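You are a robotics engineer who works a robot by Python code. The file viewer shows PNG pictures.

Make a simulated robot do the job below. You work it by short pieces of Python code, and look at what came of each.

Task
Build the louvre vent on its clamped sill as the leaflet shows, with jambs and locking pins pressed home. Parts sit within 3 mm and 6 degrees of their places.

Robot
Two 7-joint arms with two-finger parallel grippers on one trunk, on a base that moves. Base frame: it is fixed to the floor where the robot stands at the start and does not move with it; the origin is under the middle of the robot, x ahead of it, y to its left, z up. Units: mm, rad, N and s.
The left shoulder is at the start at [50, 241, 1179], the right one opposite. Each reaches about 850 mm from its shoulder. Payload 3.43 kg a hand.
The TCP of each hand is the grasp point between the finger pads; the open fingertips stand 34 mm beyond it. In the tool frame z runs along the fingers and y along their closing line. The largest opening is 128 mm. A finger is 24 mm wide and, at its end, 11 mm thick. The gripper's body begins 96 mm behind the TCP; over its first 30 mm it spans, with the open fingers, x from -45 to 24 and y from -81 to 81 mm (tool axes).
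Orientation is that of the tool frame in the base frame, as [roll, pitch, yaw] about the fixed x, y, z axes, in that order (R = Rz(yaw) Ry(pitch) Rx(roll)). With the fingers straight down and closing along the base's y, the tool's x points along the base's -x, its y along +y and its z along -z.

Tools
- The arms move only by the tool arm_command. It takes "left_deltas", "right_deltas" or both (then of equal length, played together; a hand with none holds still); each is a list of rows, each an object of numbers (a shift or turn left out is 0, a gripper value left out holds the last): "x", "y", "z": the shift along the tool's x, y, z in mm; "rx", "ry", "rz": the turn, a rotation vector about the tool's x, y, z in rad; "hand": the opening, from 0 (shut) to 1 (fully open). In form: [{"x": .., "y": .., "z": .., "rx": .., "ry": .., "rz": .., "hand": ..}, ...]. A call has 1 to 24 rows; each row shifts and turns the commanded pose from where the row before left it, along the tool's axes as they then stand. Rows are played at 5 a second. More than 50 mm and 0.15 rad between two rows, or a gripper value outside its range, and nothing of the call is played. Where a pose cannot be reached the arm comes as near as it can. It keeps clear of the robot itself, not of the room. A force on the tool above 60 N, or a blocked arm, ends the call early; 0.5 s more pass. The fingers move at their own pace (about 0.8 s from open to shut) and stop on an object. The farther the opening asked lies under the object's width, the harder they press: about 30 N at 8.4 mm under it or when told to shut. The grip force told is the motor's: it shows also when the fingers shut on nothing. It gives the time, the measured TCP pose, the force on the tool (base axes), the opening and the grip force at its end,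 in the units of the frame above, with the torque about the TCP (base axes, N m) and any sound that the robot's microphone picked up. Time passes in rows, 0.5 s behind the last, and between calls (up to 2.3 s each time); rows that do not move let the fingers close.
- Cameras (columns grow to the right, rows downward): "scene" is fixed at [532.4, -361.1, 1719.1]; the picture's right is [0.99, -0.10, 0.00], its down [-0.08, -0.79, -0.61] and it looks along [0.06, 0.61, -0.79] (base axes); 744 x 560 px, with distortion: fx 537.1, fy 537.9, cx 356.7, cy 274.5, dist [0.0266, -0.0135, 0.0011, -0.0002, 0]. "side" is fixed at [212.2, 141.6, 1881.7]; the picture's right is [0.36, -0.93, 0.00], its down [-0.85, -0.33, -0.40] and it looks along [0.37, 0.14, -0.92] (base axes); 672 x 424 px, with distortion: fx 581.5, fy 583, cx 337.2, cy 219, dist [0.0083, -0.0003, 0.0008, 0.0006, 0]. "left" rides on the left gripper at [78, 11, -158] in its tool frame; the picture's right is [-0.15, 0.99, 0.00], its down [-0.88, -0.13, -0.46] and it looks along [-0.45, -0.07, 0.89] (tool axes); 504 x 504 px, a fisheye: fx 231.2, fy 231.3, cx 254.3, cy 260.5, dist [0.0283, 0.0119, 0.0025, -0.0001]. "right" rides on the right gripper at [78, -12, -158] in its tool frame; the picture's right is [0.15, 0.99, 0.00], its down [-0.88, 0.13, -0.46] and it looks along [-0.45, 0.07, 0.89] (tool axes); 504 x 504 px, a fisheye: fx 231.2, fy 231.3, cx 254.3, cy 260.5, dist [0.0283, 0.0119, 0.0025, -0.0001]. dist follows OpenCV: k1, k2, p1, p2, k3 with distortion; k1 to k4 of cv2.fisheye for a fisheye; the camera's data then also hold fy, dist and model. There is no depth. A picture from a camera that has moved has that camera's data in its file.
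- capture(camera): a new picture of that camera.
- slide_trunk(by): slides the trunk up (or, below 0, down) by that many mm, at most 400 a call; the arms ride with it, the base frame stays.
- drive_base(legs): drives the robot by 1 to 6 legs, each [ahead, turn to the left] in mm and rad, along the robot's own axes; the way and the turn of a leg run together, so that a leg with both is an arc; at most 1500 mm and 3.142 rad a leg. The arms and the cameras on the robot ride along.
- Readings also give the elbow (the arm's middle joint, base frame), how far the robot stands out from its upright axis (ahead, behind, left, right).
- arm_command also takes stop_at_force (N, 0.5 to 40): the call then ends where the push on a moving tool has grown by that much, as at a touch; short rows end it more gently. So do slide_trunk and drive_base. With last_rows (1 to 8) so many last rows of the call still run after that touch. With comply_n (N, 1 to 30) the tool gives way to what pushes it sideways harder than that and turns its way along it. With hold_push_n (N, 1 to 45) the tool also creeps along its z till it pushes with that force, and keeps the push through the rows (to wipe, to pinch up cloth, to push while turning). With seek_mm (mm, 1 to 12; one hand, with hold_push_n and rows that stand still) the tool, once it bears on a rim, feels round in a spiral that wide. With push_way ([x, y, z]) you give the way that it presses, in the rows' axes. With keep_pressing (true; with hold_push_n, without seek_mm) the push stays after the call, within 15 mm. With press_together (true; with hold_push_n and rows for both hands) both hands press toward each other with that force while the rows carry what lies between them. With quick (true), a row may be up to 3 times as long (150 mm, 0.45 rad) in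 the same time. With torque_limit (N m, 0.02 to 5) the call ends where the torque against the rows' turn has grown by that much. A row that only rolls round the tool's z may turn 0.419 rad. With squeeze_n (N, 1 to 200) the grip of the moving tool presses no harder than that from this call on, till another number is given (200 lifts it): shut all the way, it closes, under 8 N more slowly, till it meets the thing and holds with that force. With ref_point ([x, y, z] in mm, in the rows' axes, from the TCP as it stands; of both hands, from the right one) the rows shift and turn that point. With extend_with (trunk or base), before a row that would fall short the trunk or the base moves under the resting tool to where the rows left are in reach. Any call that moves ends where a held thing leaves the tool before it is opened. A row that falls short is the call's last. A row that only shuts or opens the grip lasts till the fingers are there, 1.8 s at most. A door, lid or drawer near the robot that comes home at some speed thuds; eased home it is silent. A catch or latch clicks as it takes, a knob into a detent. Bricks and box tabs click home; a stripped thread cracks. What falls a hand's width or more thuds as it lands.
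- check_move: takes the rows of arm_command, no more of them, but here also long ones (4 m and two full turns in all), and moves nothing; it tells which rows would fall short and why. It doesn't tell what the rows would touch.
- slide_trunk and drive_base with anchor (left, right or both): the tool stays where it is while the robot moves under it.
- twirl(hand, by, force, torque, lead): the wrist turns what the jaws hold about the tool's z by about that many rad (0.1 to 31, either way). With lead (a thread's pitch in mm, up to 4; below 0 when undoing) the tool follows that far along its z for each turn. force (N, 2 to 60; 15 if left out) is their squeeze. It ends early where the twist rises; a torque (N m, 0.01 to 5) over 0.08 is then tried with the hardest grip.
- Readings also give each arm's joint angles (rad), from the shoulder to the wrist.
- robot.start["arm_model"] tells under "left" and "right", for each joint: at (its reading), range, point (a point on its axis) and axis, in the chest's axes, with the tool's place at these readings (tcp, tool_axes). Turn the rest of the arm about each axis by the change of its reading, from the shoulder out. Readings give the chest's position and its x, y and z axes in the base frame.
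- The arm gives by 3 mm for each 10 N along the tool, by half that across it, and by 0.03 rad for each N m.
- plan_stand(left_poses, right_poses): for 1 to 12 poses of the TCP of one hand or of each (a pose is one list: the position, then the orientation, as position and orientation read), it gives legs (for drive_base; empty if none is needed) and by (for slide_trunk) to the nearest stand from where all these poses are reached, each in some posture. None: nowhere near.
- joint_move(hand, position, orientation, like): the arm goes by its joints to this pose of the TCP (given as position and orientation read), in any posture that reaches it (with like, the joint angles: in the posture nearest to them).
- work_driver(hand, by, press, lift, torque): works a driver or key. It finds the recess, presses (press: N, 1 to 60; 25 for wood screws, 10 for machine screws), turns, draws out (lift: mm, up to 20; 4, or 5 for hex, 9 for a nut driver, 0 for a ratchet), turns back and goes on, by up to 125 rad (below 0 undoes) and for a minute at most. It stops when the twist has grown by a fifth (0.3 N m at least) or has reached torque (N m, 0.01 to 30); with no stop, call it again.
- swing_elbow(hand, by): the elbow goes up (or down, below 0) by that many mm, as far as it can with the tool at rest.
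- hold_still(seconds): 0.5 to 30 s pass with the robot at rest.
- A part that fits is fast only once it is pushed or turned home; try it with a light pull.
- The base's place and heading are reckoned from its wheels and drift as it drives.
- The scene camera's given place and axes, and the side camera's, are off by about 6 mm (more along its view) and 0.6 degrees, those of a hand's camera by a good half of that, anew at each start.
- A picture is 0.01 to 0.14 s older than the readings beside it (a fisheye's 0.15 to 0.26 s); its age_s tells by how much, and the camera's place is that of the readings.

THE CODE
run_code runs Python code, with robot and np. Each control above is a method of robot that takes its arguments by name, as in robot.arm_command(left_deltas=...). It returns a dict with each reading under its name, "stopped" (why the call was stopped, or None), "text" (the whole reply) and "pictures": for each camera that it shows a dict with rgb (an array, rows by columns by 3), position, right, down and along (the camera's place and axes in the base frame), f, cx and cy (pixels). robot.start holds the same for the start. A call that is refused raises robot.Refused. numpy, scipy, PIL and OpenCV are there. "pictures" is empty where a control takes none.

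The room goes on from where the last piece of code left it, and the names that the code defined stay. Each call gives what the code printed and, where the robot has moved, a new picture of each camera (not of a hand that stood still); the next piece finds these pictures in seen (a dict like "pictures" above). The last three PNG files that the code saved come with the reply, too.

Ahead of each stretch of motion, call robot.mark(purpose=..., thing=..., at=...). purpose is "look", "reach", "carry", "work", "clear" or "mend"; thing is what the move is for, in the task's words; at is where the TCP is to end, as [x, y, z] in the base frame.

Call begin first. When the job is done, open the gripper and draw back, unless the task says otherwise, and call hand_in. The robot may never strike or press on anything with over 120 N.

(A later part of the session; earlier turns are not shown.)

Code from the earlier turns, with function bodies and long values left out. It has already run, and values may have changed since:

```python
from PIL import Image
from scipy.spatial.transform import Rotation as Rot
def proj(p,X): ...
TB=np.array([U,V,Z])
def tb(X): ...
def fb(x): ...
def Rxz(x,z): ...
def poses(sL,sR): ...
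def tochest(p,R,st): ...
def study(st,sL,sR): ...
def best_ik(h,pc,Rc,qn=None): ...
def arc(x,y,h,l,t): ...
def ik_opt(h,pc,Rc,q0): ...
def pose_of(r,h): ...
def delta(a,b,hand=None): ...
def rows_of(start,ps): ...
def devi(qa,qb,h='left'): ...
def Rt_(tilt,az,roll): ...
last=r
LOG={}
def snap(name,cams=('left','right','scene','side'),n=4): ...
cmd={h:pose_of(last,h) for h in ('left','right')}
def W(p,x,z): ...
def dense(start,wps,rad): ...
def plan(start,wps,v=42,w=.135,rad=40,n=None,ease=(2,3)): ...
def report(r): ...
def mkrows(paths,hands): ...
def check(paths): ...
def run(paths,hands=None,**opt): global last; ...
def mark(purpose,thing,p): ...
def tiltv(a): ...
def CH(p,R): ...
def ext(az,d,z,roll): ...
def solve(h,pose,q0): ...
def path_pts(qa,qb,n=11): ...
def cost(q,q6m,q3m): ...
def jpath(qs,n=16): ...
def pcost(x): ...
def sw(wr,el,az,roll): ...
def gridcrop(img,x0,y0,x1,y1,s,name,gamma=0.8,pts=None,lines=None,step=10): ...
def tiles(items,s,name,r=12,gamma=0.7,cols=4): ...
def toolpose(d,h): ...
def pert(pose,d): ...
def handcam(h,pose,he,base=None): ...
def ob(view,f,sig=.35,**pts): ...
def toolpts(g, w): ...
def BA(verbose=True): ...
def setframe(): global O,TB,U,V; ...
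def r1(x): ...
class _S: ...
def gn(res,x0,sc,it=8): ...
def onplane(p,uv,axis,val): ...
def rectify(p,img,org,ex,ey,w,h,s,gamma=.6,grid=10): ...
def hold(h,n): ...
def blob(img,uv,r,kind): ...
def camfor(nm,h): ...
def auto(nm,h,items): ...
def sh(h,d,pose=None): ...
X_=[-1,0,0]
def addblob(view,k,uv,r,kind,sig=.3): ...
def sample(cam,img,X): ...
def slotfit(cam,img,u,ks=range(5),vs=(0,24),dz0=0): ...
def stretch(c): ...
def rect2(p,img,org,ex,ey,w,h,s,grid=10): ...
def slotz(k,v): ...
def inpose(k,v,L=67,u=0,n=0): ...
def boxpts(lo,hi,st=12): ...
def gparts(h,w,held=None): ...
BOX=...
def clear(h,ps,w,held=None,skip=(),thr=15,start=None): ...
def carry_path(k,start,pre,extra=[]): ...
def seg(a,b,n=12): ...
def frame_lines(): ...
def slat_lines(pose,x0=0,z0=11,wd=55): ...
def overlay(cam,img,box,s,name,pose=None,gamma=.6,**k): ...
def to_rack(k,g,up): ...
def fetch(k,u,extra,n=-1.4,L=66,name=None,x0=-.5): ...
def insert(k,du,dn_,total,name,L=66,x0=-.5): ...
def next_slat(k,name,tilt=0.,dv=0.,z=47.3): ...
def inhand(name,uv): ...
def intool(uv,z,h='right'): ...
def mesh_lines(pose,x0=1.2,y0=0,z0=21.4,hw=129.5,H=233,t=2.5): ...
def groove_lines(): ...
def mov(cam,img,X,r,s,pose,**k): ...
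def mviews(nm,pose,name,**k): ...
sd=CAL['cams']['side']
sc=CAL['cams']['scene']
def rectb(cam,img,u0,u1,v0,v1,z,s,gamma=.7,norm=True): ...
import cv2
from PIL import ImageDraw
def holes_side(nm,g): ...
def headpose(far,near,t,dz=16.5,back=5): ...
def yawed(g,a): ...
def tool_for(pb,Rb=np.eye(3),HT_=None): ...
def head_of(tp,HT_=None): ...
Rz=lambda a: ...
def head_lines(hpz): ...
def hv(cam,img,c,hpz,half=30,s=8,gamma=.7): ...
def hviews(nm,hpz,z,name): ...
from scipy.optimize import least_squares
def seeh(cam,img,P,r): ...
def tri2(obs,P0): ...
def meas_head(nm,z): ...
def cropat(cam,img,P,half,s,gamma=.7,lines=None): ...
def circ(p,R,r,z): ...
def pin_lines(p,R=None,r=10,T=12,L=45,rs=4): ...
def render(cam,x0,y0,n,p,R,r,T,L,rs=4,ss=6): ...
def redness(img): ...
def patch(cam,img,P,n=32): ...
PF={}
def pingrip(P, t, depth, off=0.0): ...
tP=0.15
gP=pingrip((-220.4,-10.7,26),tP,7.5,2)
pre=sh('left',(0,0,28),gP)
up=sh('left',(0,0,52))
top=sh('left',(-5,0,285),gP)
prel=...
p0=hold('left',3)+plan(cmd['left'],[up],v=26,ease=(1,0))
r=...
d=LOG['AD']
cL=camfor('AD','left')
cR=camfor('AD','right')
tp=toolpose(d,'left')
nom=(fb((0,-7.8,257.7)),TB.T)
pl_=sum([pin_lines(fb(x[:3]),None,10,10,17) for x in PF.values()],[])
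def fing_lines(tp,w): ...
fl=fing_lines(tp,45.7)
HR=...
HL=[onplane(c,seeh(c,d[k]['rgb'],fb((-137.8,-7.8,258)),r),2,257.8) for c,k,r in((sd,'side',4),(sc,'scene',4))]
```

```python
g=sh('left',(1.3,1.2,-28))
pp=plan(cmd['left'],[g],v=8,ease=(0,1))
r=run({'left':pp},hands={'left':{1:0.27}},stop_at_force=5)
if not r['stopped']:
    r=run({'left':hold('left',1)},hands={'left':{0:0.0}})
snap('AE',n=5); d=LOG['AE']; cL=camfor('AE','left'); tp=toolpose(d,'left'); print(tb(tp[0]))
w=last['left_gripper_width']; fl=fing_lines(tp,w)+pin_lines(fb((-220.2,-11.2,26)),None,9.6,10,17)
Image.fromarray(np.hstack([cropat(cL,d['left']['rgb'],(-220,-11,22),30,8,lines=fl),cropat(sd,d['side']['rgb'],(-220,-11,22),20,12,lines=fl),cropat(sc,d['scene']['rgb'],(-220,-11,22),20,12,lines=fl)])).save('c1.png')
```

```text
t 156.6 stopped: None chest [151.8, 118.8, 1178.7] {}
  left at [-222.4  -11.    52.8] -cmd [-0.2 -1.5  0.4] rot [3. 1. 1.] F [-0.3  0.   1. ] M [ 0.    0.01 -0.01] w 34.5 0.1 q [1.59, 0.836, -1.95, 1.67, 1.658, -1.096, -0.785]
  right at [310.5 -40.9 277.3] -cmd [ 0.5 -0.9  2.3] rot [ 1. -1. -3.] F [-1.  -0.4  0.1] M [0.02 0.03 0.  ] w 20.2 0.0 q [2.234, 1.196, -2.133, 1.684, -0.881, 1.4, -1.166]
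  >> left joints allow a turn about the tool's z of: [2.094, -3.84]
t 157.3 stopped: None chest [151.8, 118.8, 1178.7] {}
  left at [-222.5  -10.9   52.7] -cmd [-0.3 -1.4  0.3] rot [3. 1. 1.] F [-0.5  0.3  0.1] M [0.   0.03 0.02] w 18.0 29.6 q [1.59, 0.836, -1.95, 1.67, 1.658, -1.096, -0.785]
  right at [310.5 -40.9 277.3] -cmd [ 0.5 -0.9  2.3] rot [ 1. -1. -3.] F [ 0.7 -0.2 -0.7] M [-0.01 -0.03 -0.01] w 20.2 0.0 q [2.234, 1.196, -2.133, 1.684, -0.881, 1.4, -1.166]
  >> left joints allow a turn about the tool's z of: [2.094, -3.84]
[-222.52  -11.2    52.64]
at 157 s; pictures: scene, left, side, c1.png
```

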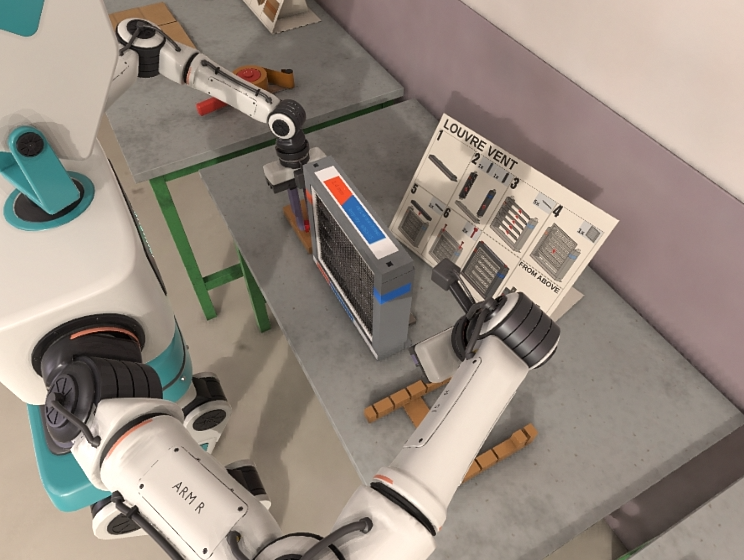

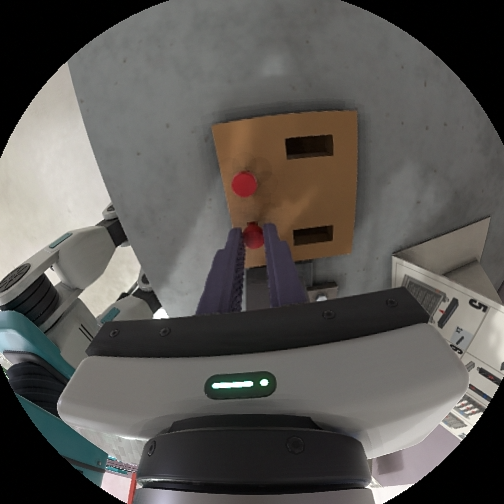

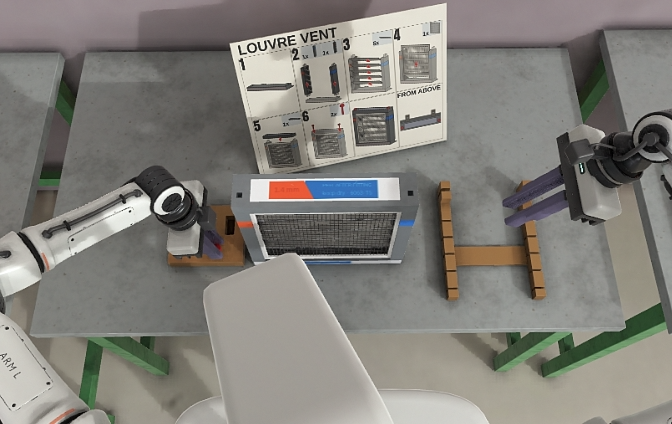

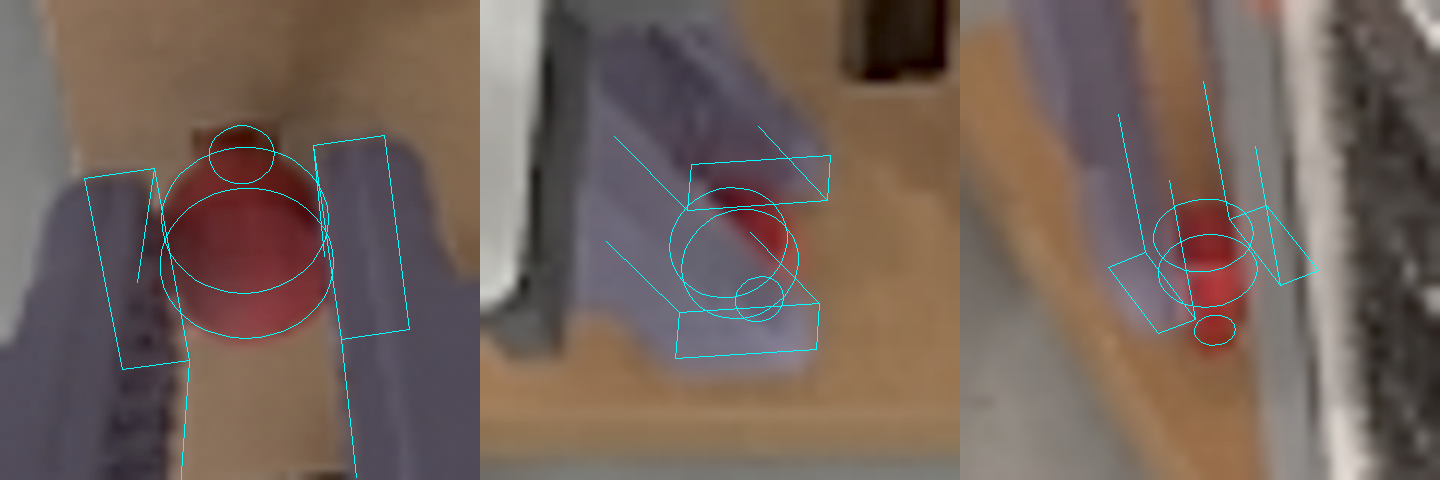

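```python
tpE=toolpose(LOG['AE'],'left')
PT=(tpE[1].T@(fb((-220.2,-11.1,26))-tpE[0]),tpE[1].T@TB.T)     # pin (top centre) in tool
pp_=boxpts((-5,-5,-51),(5,5,0),5)@PT[1].T+PT[0]
hovR=tool_for((136.4,-8.2,258+50.6+8),HT_=PT); hovR=(hovR[0],cmd['left'][1])
c0=cmd['left']; u1=sh('left',(0,0,32))
pa=plan(c0,[u1],v=14,ease=(1,0))
pb=plan(u1,[sh('left',(-4,0,315),c0),sh('left',(-30,0,20),hovR),hovR],v=42,rad=[50,20],ease=(1,4))
pl=pa+pb; print(len(pl),tb(hovR[0])); check({'left':pl}); clear('left',pl,18,held=pp_,thr=25,skip=('table','block'))
mark('carry','locking pin',sh('left',(0,0,-48),hovR)[0])
r=run({'left':pl})
snap('AF',n=6); d=LOG['AF']; cL=camfor('AF','left'); cR=camfor('AF','right'); tp=toolpose(d,'left'); print(tb(tp[0]))
pz=head_of(tp,PT); print(tb(pz[0]),tb(pz[0]+pz[1]@[0,0,-50.6]))
def hole_lines(u,v=-8.2,z=257.8): return [fb(np.array([[-4.5,-4.5,0],[4.5,-4.5,0],[4.5,4.5,0],[-4.5,4.5,0],[-4.5,-4.5,0]])+[u,v,z])]
def pviews(nm,pz,u,name,z=280,L=40.6):
    d=LOG[nm]; cL=camfor(nm,'left'); cR=camfor(nm,'right'); fl=(pin_lines(pz[0],pz[1],9.3,10,L) if pz is not None else [])+hole_lines(u)
    T=[cropat(cL,d['left']['rgb'],(u,-8,z),25,12,lines=fl),cropat(sd,d['side']['rgb'],(u,-8,z),25,12,lines=fl),cropat(sc,d['scene']['rgb'],(u,-8,z),25,12,lines=fl),cropat(cR,d['right']['rgb'],(u,-8,z),50,6,lines=fl)]
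    Image.fromarray(np.vstack([np.hstack(T[:2]),np.hstack(T[2:])])).save(name)
pviews('AF',pz,136.4,'c1.png')
```

```text
21 [134.08  -8.3  343.24]
check: every row is in reach
near: {('held', 'head'): (7.1, 20), ('held', 'tenR'): (17.3, 20)}
t 161.9 stopped: None chest [152.8, 120.2, 1177.4] {}
  left at [133.6  -9.8 342.4] -cmd [-0.5 -1.5 -0.8] rot [3. 1. 1.] F [0.4 0.2 0.1] M [-0.03  0.03  0.  ] w 18.0 29.5 q [2.033, -0.194, -1.677, 0.885, 2.115, -1.574, -0.483]
  right at [310.4 -40.8 277.2] -cmd [ 0.4 -0.8  2.2] rot [ 3.  0. -1.] F [-0.6 -0.6 -0.1] M [0.   0.   0.01] w 20.2 0.1 q [2.238, 1.194, -2.131, 1.682, -0.88, 1.403, -1.166]
  >> left joints allow a turn about the tool's z of: [2.443, -2.618]
[133.74  -9.57 342.56]
[136.03  -9.46 315.92] [135.99  -9.46 265.32]
at 162 s; pictures: scene, left, side, c1.png
```

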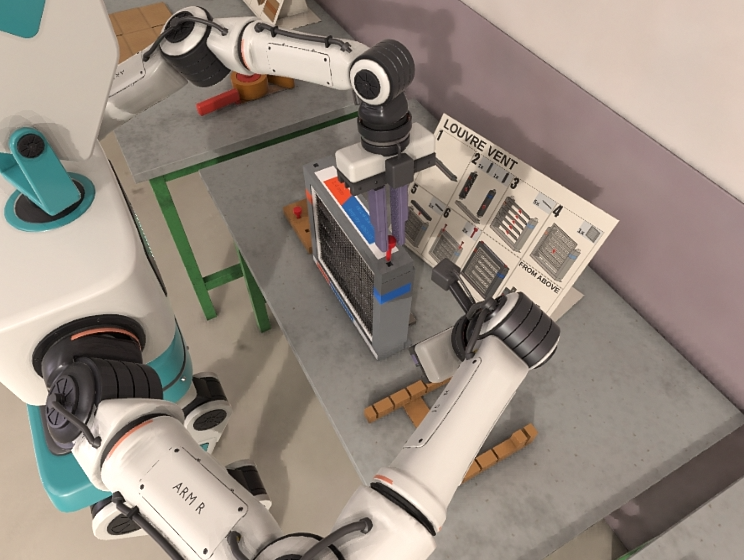

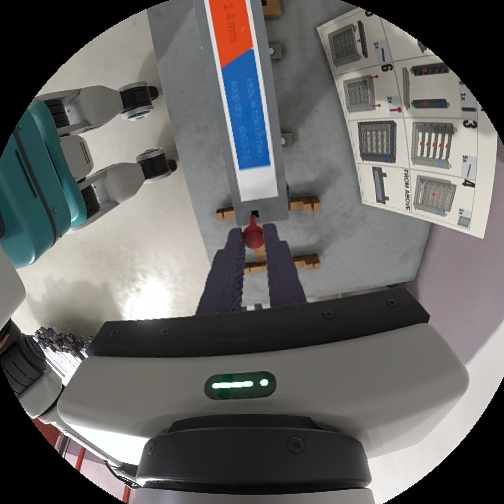

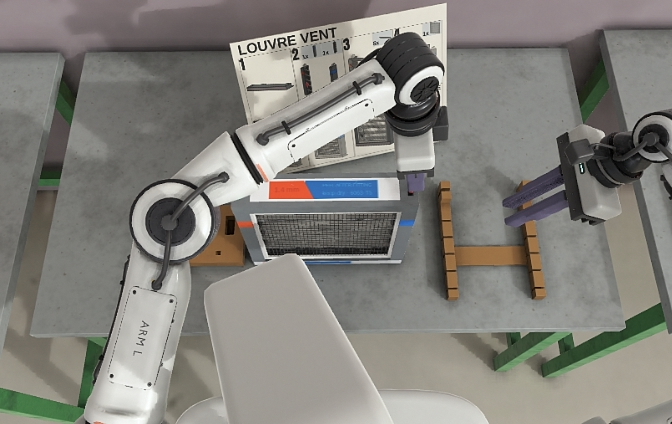

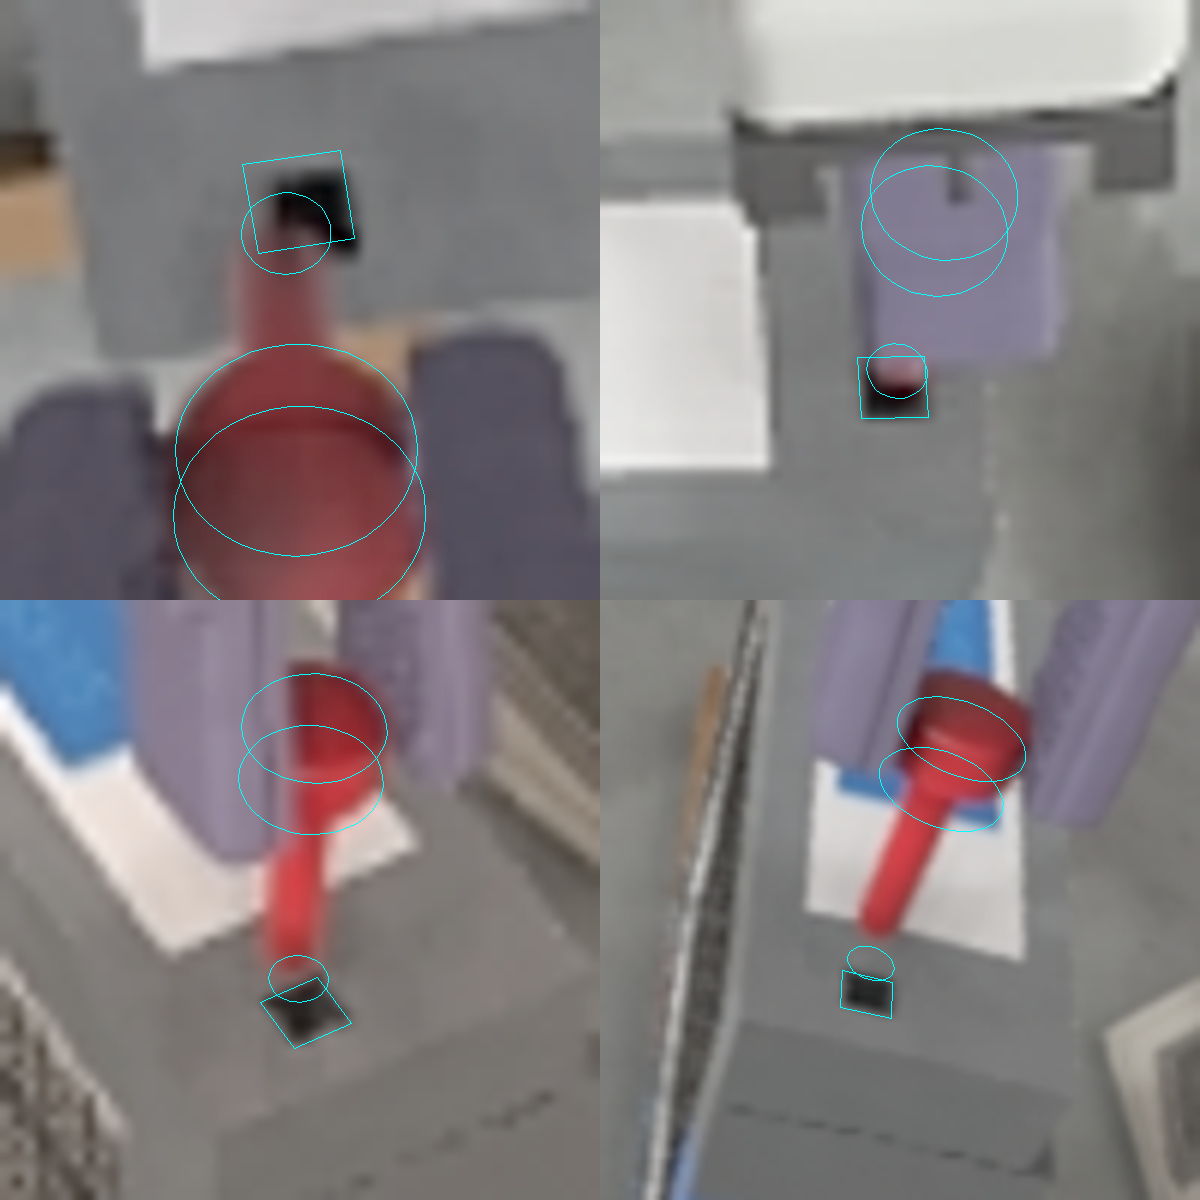

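```python
def render2(cam,x0,y0,n,p,R,r,T,L,rs,off,ss=6,ch=1.5):
    m=np.zeros((n*ss,n*ss),np.uint8)
    for pts in (np.vstack([circ(p,R,r,0),circ(p,R,r,-T)]),np.vstack([circ(p,R,rs,-T),circ(p,R,rs,-T-L+ch),circ(p,R,rs-ch*.8,-T-L)])):
        q=((proj(cam,pts)+off-[x0,y0]+.5)*ss-.5); hull=cv2.convexHull((q*16).astype(np.int32)); cv2.fillConvexPoly(m,hull,255,cv2.LINE_8,4)
    return cv2.GaussianBlur(cv2.resize(m.astype(np.float32)/255,(n,n),interpolation=cv2.INTER_AREA),(0,0),.8)
def patch2(cam,img,P,n,off):
    uv=proj(cam,np.array([P]))[0]; x0,y0=int(uv[0]-n/2),int(uv[1]-n/2); im=img[y0:y0+n,x0:x0+n].astype(np.float32)
    rr=(im[...,0]-im[...,1]); loc=cv2.dilate(rr,np.ones((5,5))); base=np.median(rr)
    m=np.clip((rr-base)/np.maximum(loc-base,25),0,1)
    w=np.ones_like(m); purple=(im[...,2]-im[...,1]>7)&(im[...,2]>im[...,0]*.85); w[cv2.dilate(purple.astype(np.uint8),np.ones((2,2)))>0]=0
    brown=(im[...,1]-im[...,2]>18)&(im[...,0]-im[...,1]>15); w[cv2.dilate(brown.astype(np.uint8),np.ones((3,3)))>0]=0
    return dict(c=cam,x0=x0,y0=y0,n=n,m=m,w=w,off=np.array(off),im=im)
def fitpin(pats,x0,free,name):
    def mk(x): return fb(x[:3]),TB.T@Rot.from_rotvec([x[3]/50,x[4]/50,0]).as_matrix()
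    x0=np.array(x0,float)
    def full(y): x=x0.copy(); x[free]=y; return x
    def res(y):
        x=full(y); p,R=mk(x); return np.concatenate([((render2(q['c'],q['x0'],q['y0'],q['n'],p,R,x[5],x[6],x[7],x[8],q['off'])-q['m'])*q['w']).ravel() for q in pats])
    s=least_squares(res,x0[free],jac=lambda y:np.array([(res(y+e*.3)-res(y-e*.3))/.6 for e in np.eye(len(free))]).T,max_nfev=25,loss='soft_l1',f_scale=.3)
    x=full(s.x); p,R=mk(x); print('fit',x.round(2),'tip',tb(p+R@[0,0,-x[6]-x[7]]).round(2),round(s.cost,1))
    rows=[]
    for q in pats:
        k=render2(q['c'],q['x0'],q['y0'],q['n'],p,R,x[5],x[6],x[7],x[8],q['off'])
        vis=np.dstack([q['m'],k,(1-q['w'])*.5])*255
        rows.append(np.vstack([cv2.resize(q['im'],(400,400),interpolation=cv2.INTER_CUBIC).clip(0,255),cv2.resize(vis,(400,400),interpolation=cv2.INTER_NEAREST)]))
    Image.fromarray(np.hstack(rows).astype(np.uint8)).save(name); return x,(p,R)
H=fb((136.4,-8.2,257.8))
offR=seeh(cR,d['right']['rgb'],H,6)-proj(cR,H[None])[0]
offS=seeh(sc,LOG['AD']['scene']['rgb'],H,4)-proj(sc,H[None])[0]
print(offR,offS)
# left camera: anchor on label corners
lab=[onplane(sd,np.array(q),2,257.8) for q in ()]
pats=[patch2(cR,d['right']['rgb'],fb((136,-9,295)),64,offR),patch2(sc,d['scene']['rgb'],fb((136,-9,295)),36,offS),patch2(cL,d['left']['rgb'],fb((136,-9,300)),44,(1.0,1.2))]
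x,pf=fitpin(pats,[136,-9.4,318,0,0,9,10,36,3.7],list(range(9)),'c1.png')
x,pf=fitpin(pats[:2],[136,-9.4,318,0,0,9,10,36,3.7],list(range(9)),'c2.png')
```

```text
[ 0.34 -0.38] [ 0.06 -0.24]
fit [134.88 -10.02 318.79  -1.01   0.59   8.62  13.6   33.92   3.37] tip [134.31 -10.98 271.28] 21.8
fit [141.88 -10.03 324.62  -2.15   5.15   6.81  10.65  40.15   3.15] tip [136.66 -12.22 274.12] 12.5
at 162 s; pictures: c1.png, c2.png
```

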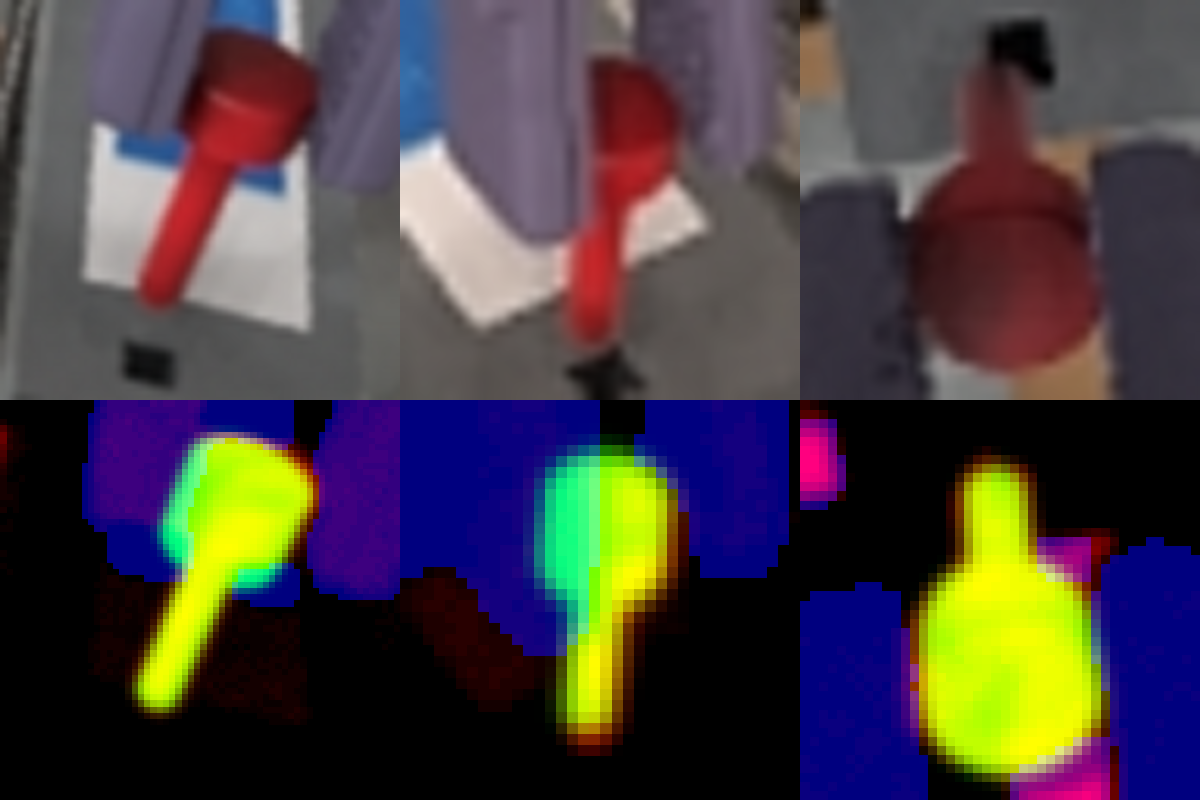

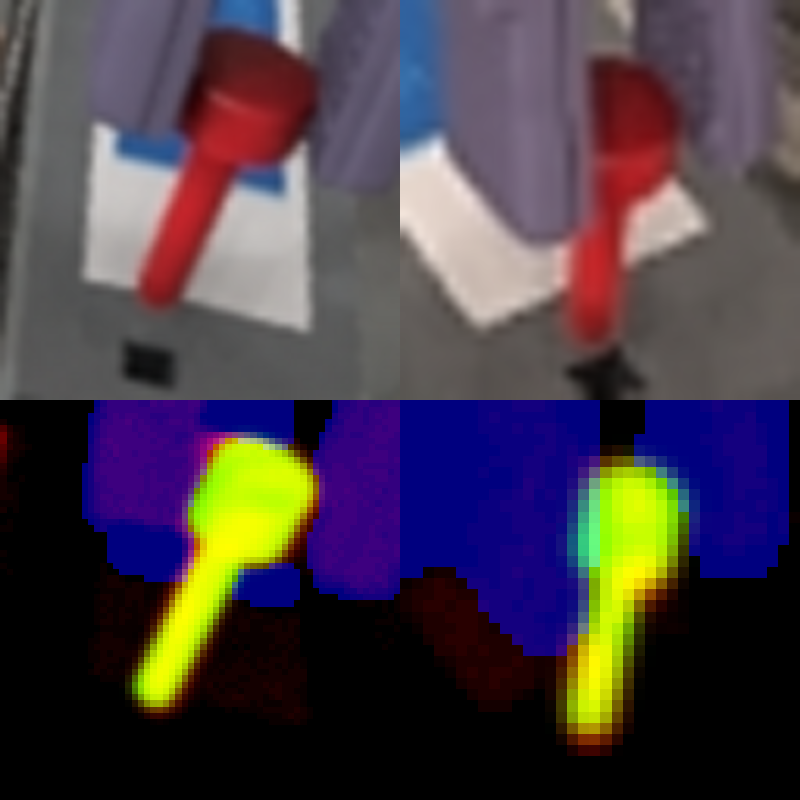

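```python
def zoom(cam,img,P,half,s,gamma=.8):
    uv=proj(cam,fb(np.array([P],float)))[0]; x0,y0=int(uv[0]-half),int(uv[1]-half)
    im=cv2.resize(img[y0:y0+2*half,x0:x0+2*half].astype(np.float32),None,fx=s,fy=s,interpolation=cv2.INTER_CUBIC)
    im=Image.fromarray(((im.clip(0,255)/255.)**gamma*255).astype(np.uint8)); dr=ImageDraw.Draw(im)
    for k in range(2*half):
        if (x0+k)%2==0: dr.line([(k+.5)*s,0,(k+.5)*s,6],fill=(255,255,0)); dr.text(((k+.5)*s-8,7),str(x0+k),fill=(255,255,0))
        if (y0+k)%2==0: dr.line([0,(k+.5)*s,6,(k+.5)*s],fill=(255,255,0)); dr.text((8,(k+.5)*s-5),str(y0+k),fill=(255,255,0))
    print(x0,y0,s); return np.array(im)
T=[zoom(c,d[k]['rgb'],(136,-9,268),12,26) for c,k in((cL,'left'),(sd,'side'),(sc,'scene'),(cR,'right'))]
Image.fromarray(np.vstack([np.hstack(T[:2]),np.hstack(T[2:])])).save('c1.png')
for c,k in((cL,'left'),(sd,'side'),(sc,'scene'),(cR,'right')): print(k,proj(c,H[None])[0])
print(seeh(sd,LOG['AD']['side']['rgb'],H,4))
```

```text
240 203 26
398 178 26
376 247 26
294 75 26
left [253.41 212.34]
side [409.91 192.78]
scene [389.  263.9]
right [304.96  94.27]
[410.01 192.99]
at 162 s; pictures: c1.png
```

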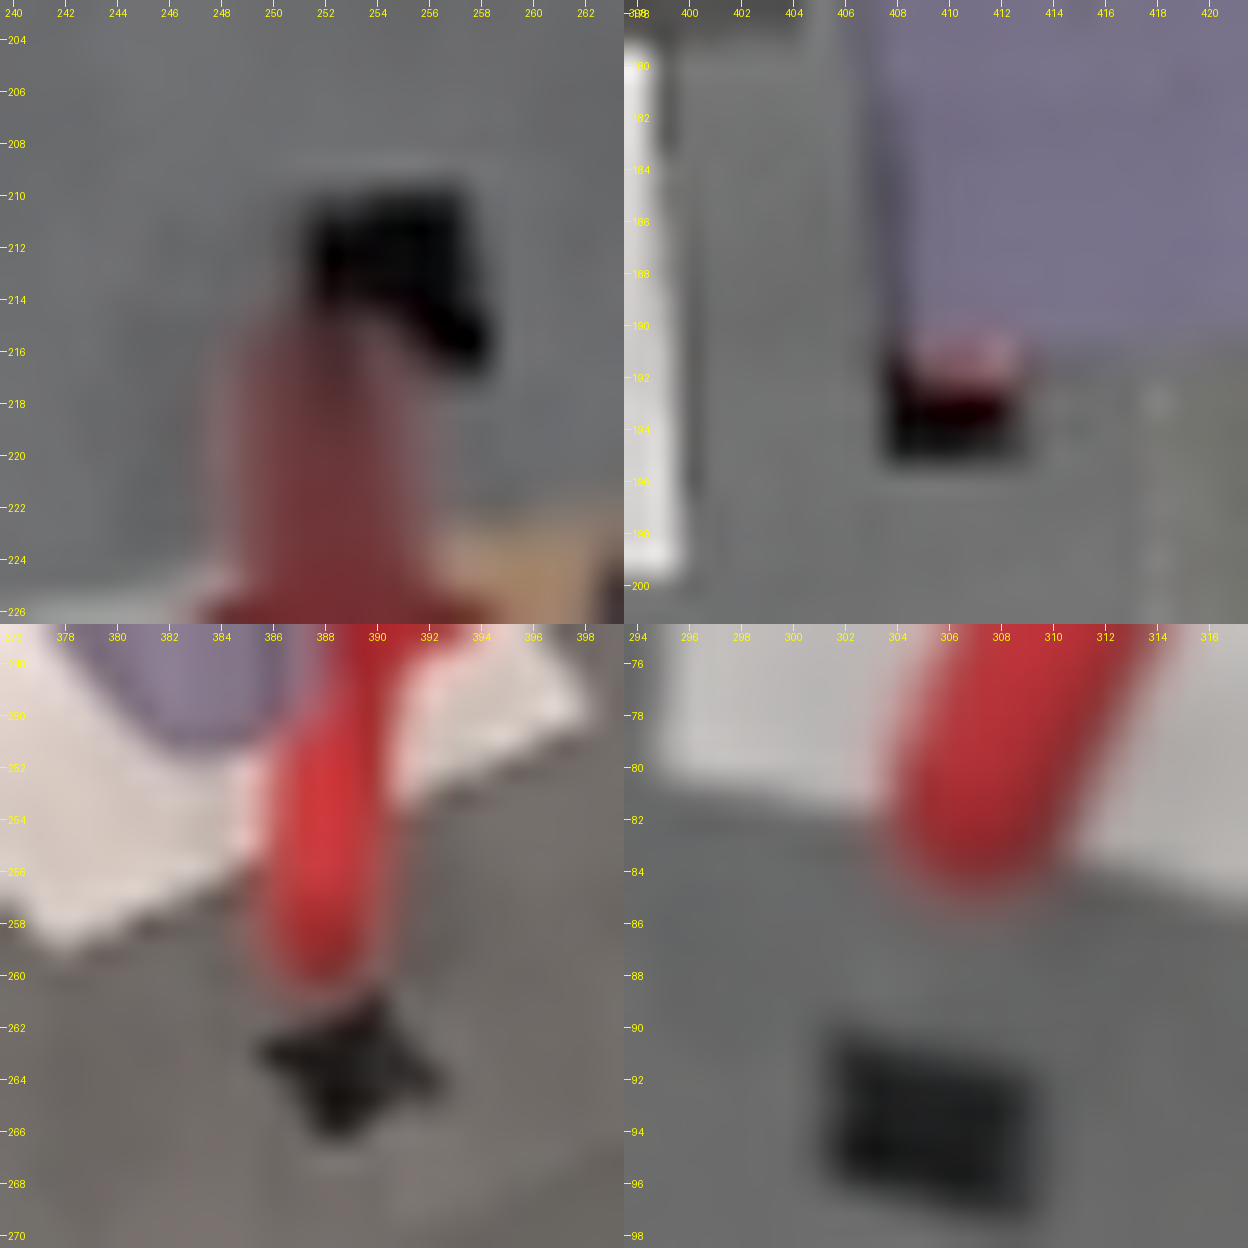

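```python
def rel(obs,H):
    o=[(c,np.array(t)-(np.array(h)-proj(c,H[None])[0])) for c,t,h in obs]; X,e=tri2(o,H+[0,0,10]); print('tip-hole',(X-tb(H)).round(2),e); return X-tb(H)
obs=[(cL,(252.0,217.6),(254.7,213.5)),(sd,(410.6,190.3),(410.0,193.0)),(sc,(387.8,258.9),(389.06,263.66)),(cR,(307.1,81.7),(305.3,93.9))]
e=rel(obs,H)
for i in range(4): rel(obs[:i]+obs[i+1:],H)
```

```text
tip-hole [-1.82 -2.66 15.06] [ 0.26  0.48 -0.54  0.05 -0.37 -1.33 -0.47  0.82]
tip-hole [-0.8  -2.91 16.22] [ 0.2  -0.14 -0.16 -1.31 -0.45  0.68]
tip-hole [-2.08 -2.62 14.9 ] [ 0.25  0.19 -0.44 -1.39 -0.47  0.75]
tip-hole [-2.22 -2.65 15.71] [ 0.21  0.41 -0.74 -0.14 -0.28  0.12]
tip-hole [-1.08 -2.57 12.94] [ 0.42  0.26 -0.24  0.59 -0.14 -0.19]
at 162 s; pictures: none, as the robot has not moved
```

```python
pp=[sh('left',(1.0,1.8,-3)),sh('left',(1.4,2.5,-6)),sh('left',(1.4,2.5,-8.5))]
r=run({'left':pp},stop_at_force=3)
snap('AG',n=6); d=LOG['AG']; cL=camfor('AG','left'); cR=camfor('AG','right'); tp=toolpose(d,'left'); print(tb(tp[0]))
T=[zoom(c,d[k]['rgb'],(136,-9,264),12,26) for c,k in((cL,'left'),(sd,'side'),(sc,'scene'),(cR,'right'))]
Image.fromarray(np.vstack([np.hstack(T[:2]),np.hstack(T[2:])])).save('c1.png')
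for c,k in((cL,'left'),(sd,'side'),(sc,'scene'),(cR,'right')): print(k,proj(c,H[None])[0],proj(c,(H+[0,0,6])[None])[0])
```

```text
t 162.9 stopped: None chest [152.7, 120.3, 1177.4] {}
  left at [132.2  -7.3 334.3] -cmd [-3.3 -1.5 -0.4] rot [ 3. -1.  1.] F [-0.4  0.1 -0.6] M [0.02 0.   0.01] w 18.0 29.8 q [2.018, -0.194, -1.682, 0.89, 2.103, -1.56, -0.485]
  right at [310.4 -40.8 277.3] -cmd [ 0.4 -0.8  2.3] rot [ 2. -1. -3.] F [ 0.5  0.9 -0.2] M [-0.   -0.01 -0.01] w 20.2 0.0 q [2.238, 1.194, -2.131, 1.682, -0.88, 1.403, -1.166]
  >> left joints allow a turn about the tool's z of: [2.443, -2.793]
[132.71  -7.08 335.1 ]
238 206 26
398 179 26
376 249 26
293 77 26
left [251.39 216.16] [251.48 218.54]
side [409.91 192.78] [410.35 191.13]
scene [389.  263.9] [389.15 261.55]
right [304.81  94.24] [306.32  90.55]
at 163 s; pictures: scene, left, side, c1.png
```

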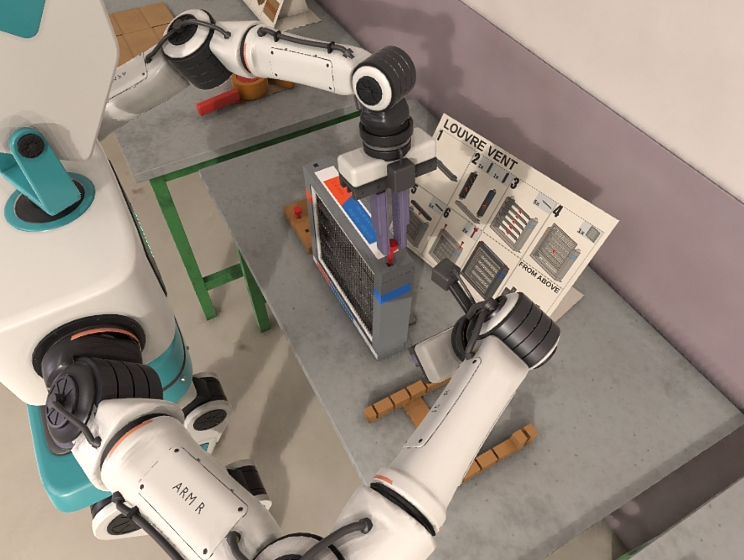

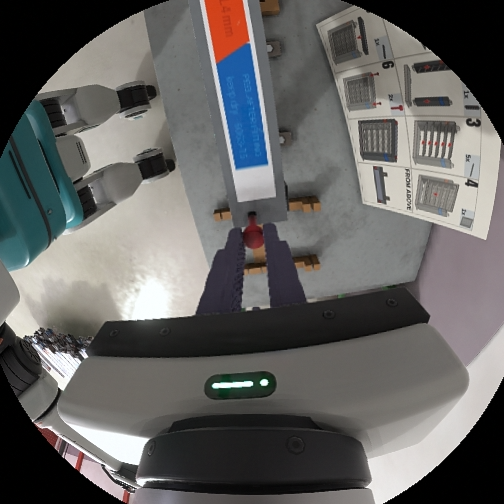

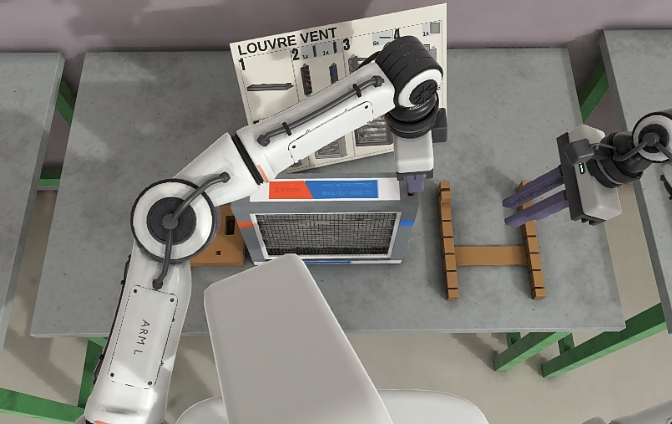

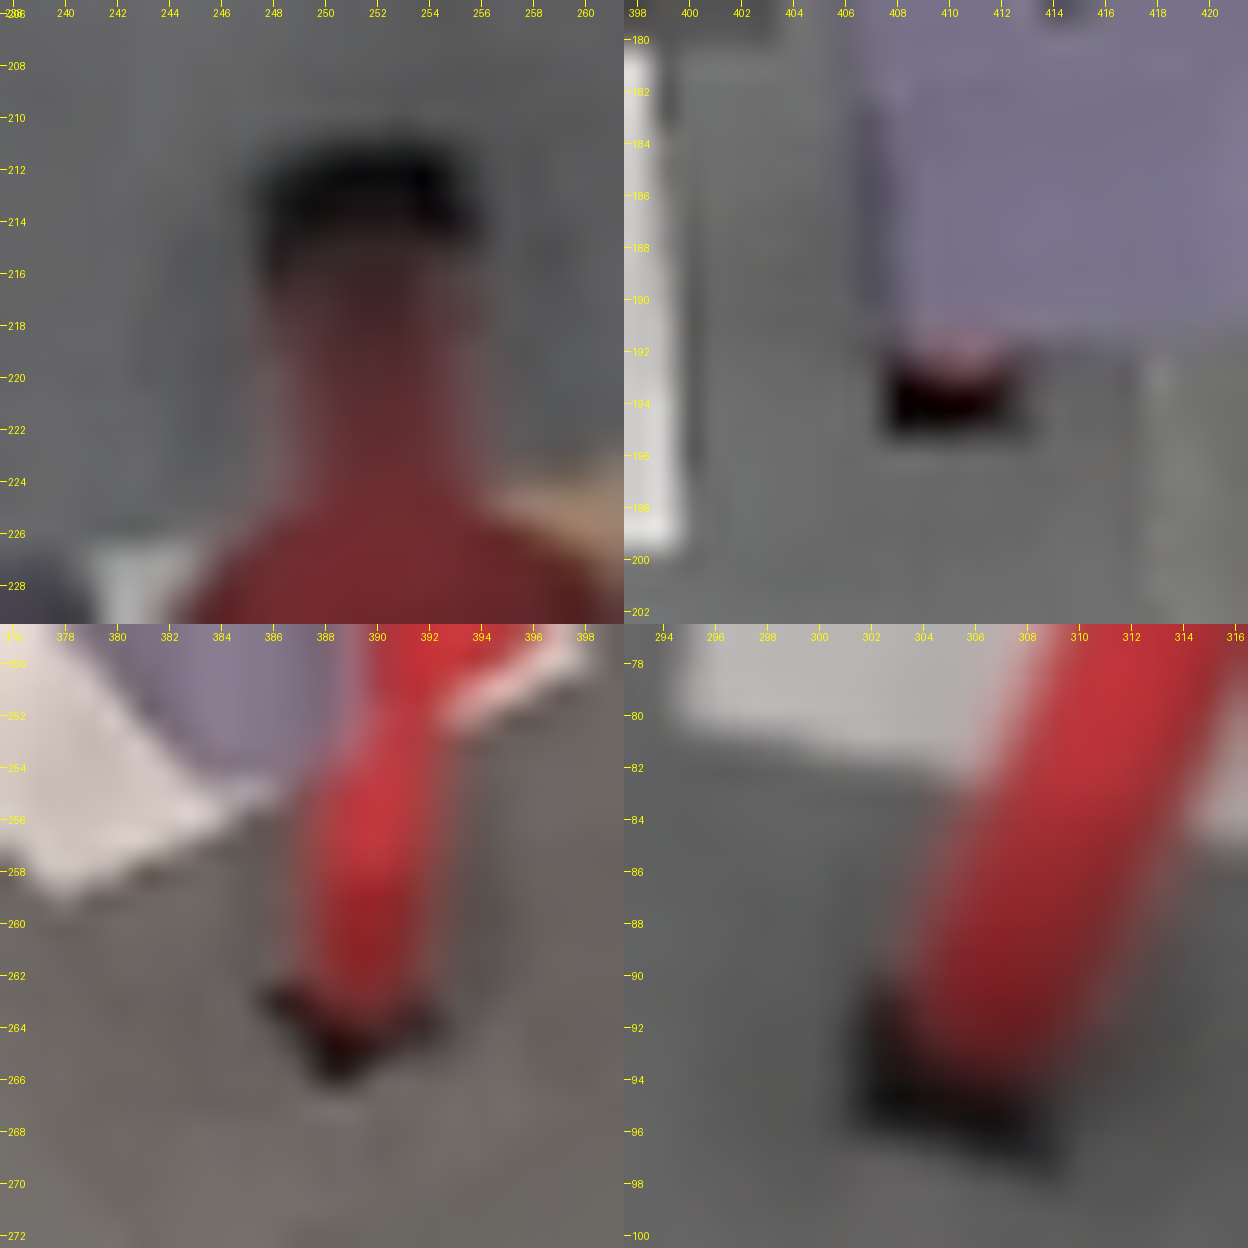

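```python
mark('work','locking pin',sh('left',(0,0,-41))[0])
pp=[sh('left',(0,0,-k)) for k in (2.5,5,8,12,16,20,24,28,31,34,36.5,39,41,43)]
r=run({'left':pp},stop_at_force=8)
snap('AH',n=6); d=LOG['AH']; cL=camfor('AH','left'); cR=camfor('AH','right'); tp=toolpose(d,'left'); print(tb(tp[0]))
pz=head_of(tp,PT); print(tb(pz[0]))
pviews('AH',(fb((136.4,-8.2,267.8)),TB.T),136.4,'c1.png',z=268,L=0)
```

```text
t 165.3 stopped: stopped in row 10 (left hand): the force on the tool changed by as much as was asked; the commanded pose now lies on the row's line, as far along as the tool got chest [152.4, 120.3, 1177.4] {}
  left at [133.9  -6.7 309.8] -cmd [0. 0. 0.] rot [0. 0. 0.] F [-0.4 -0.9  0.3] M [-0.06  0.07  0.  ] w 18.0 29.4 q [1.974, -0.182, -1.691, 0.937, 2.07, -1.522, -0.463]
  right at [310.3 -41.  277.5] -cmd [ 0.3 -1.   2.5] rot [ 2. -1. -3.] F [-0.   0.8 -0.7] M [-0.    0.02  0.02] w 20.2 0.0 q [2.238, 1.194, -2.131, 1.682, -0.88, 1.405, -1.166]
  >> left joints allow a turn about the tool's z of: [2.443, -3.316]
  >> stopped in row 10 (left hand): the force on the tool changed by as much as was asked; the commanded pose now lies on the row's line, as far along as the tool got
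[133.89  -6.45 310.16]
[136.17  -6.42 283.51]
at 165 s; pictures: scene, left, side, c1.png
```

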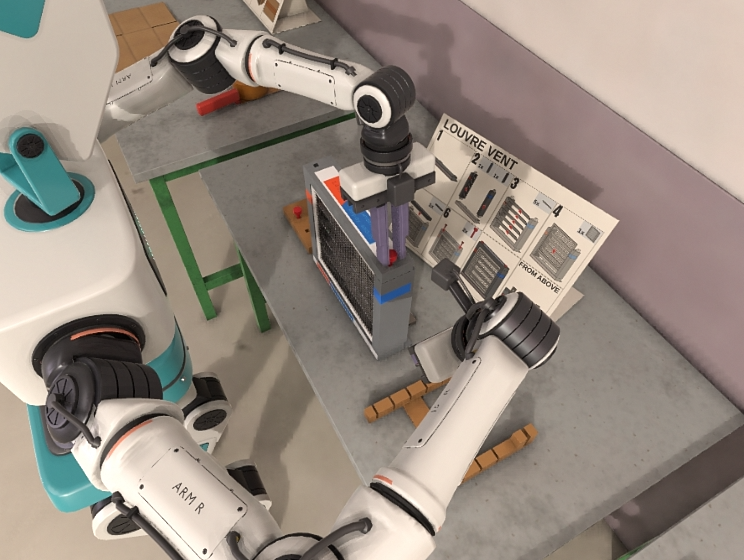

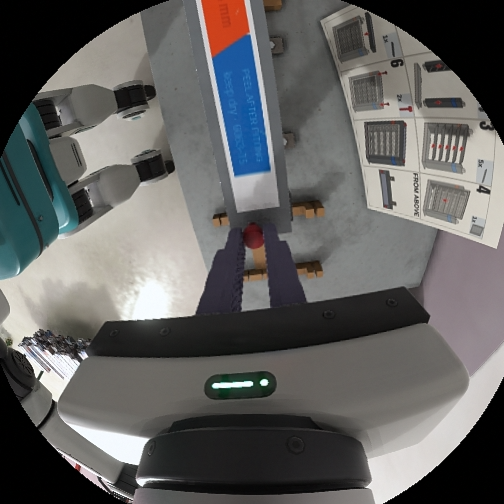

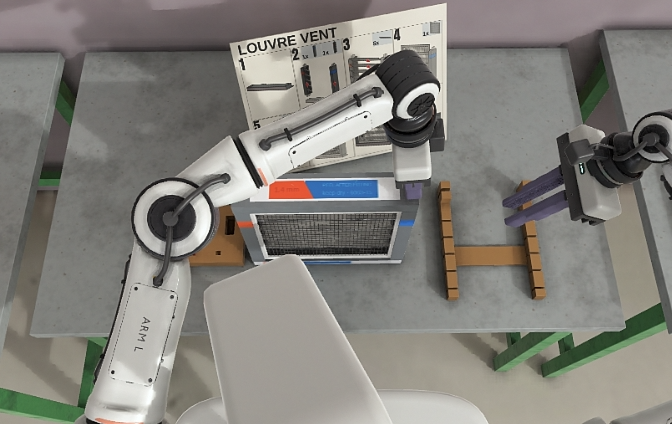

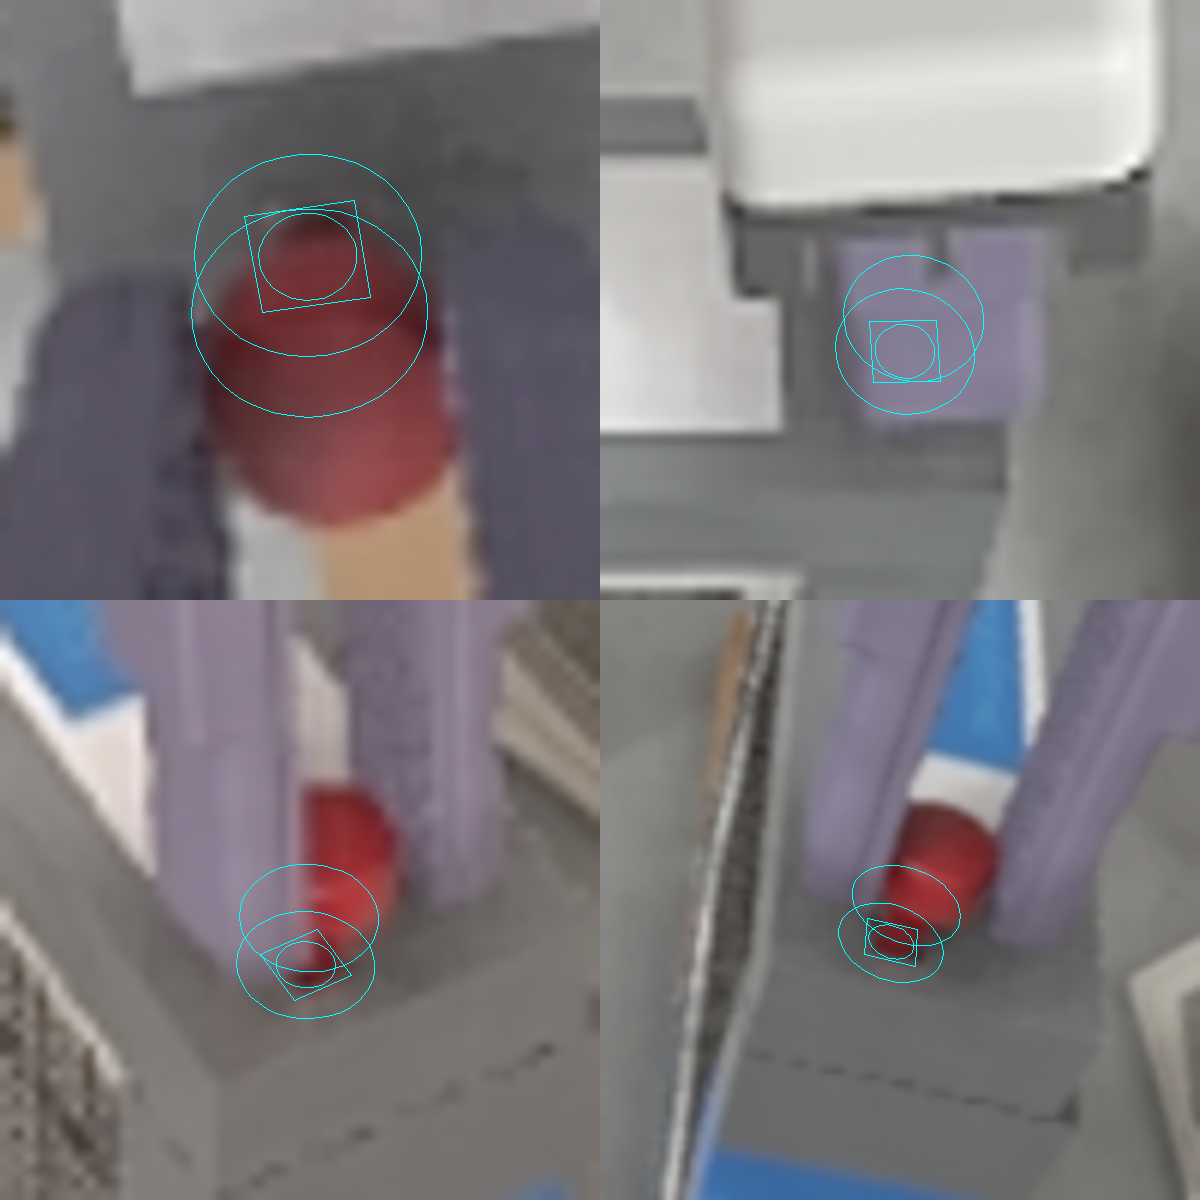

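```python
cmd['left']=toolpose(LOG['AH'],'left')
def rot_about(pose,piv,rv,dd=(0,0,0)):
    Rw=Rot.from_rotvec(np.array(rv,float)@TB).as_matrix(); P=fb(piv); return (P+Rw@(pose[0]-P)+np.array(dd,float)@TB,Rw@pose[1])
p1=rot_about(cmd['left'],(136.4,-8.2,248),(0.028,0,0),(0.7,0.2,0))
pp=[p1]+[sh('left',(0,0,-k),p1) for k in (1.5,3,5,7,9,11,13,15,17,19,21,23,25)]
r=run({'left':pp},stop_at_force=18)
print(r['text'][-300:])
snap('AI',n=6); d=LOG['AI']; cL=camfor('AI','left'); cR=camfor('AI','right'); tp=toolpose(d,'left'); print(tb(tp[0]))
pz=head_of(tp,PT); print(tb(pz[0]))
pviews('AI',(fb((136.9,-8.0,267.8)),TB.T),136.4,'c1.png',z=268,L=0)
```

```text
t 168.9 stopped: stopped in row 14 (left hand): the force on the tool changed by as much as was asked; the commanded pose now lies on the row's line, as far along as the tool got chest [152.6, 120.5, 1176.7] {}
  left at [134.3  -8.6 295.7] -cmd [0. 0. 0.] rot [0. 0. 0.] F [-0.5 -1.9  1.9] M [-0.07 -0.01 -0.04] w 18.0 29.9 q [1.955, -0.154, -1.695, 1.018, 2.026, -1.468, -0.421]
  right at [310.3 -41.3 277.8] -cmd [ 0.3 -1.3  2.8] rot [ 4. -1. -4.] F [-0.  -0.3 -0.5] M [-0.01  0.01  0.01] w 20.2 0.2 q [2.238, 1.194, -2.131, 1.682, -0.88, 1.405, -1.164]
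  >> left joints allow a turn about the tool's z of: [2.618, -3.491]
  >> heard: snap
  >> stopped in row 14 (left hand): the force on the tool changed by as much as was asked; the commanded pose now lies on the row's line, as far along as the tool got
chest position: [152.6, 120.5, 1176.7]
chest axes: [[0.9303, 0.3667, 0.0005], [-0.3667, 0.9303, -0.0002], [-0.0006, 0.0, 1.0]]
heard: snap
stopped in row 14 (left hand): the force on the tool changed by as much as was asked; the commanded pose now lies on the row's line, as far along as the tool got
[134.37  -8.39 295.83]
[136.78  -7.68 269.21]
at 169 s; pictures: scene, left, side, c1.png
```

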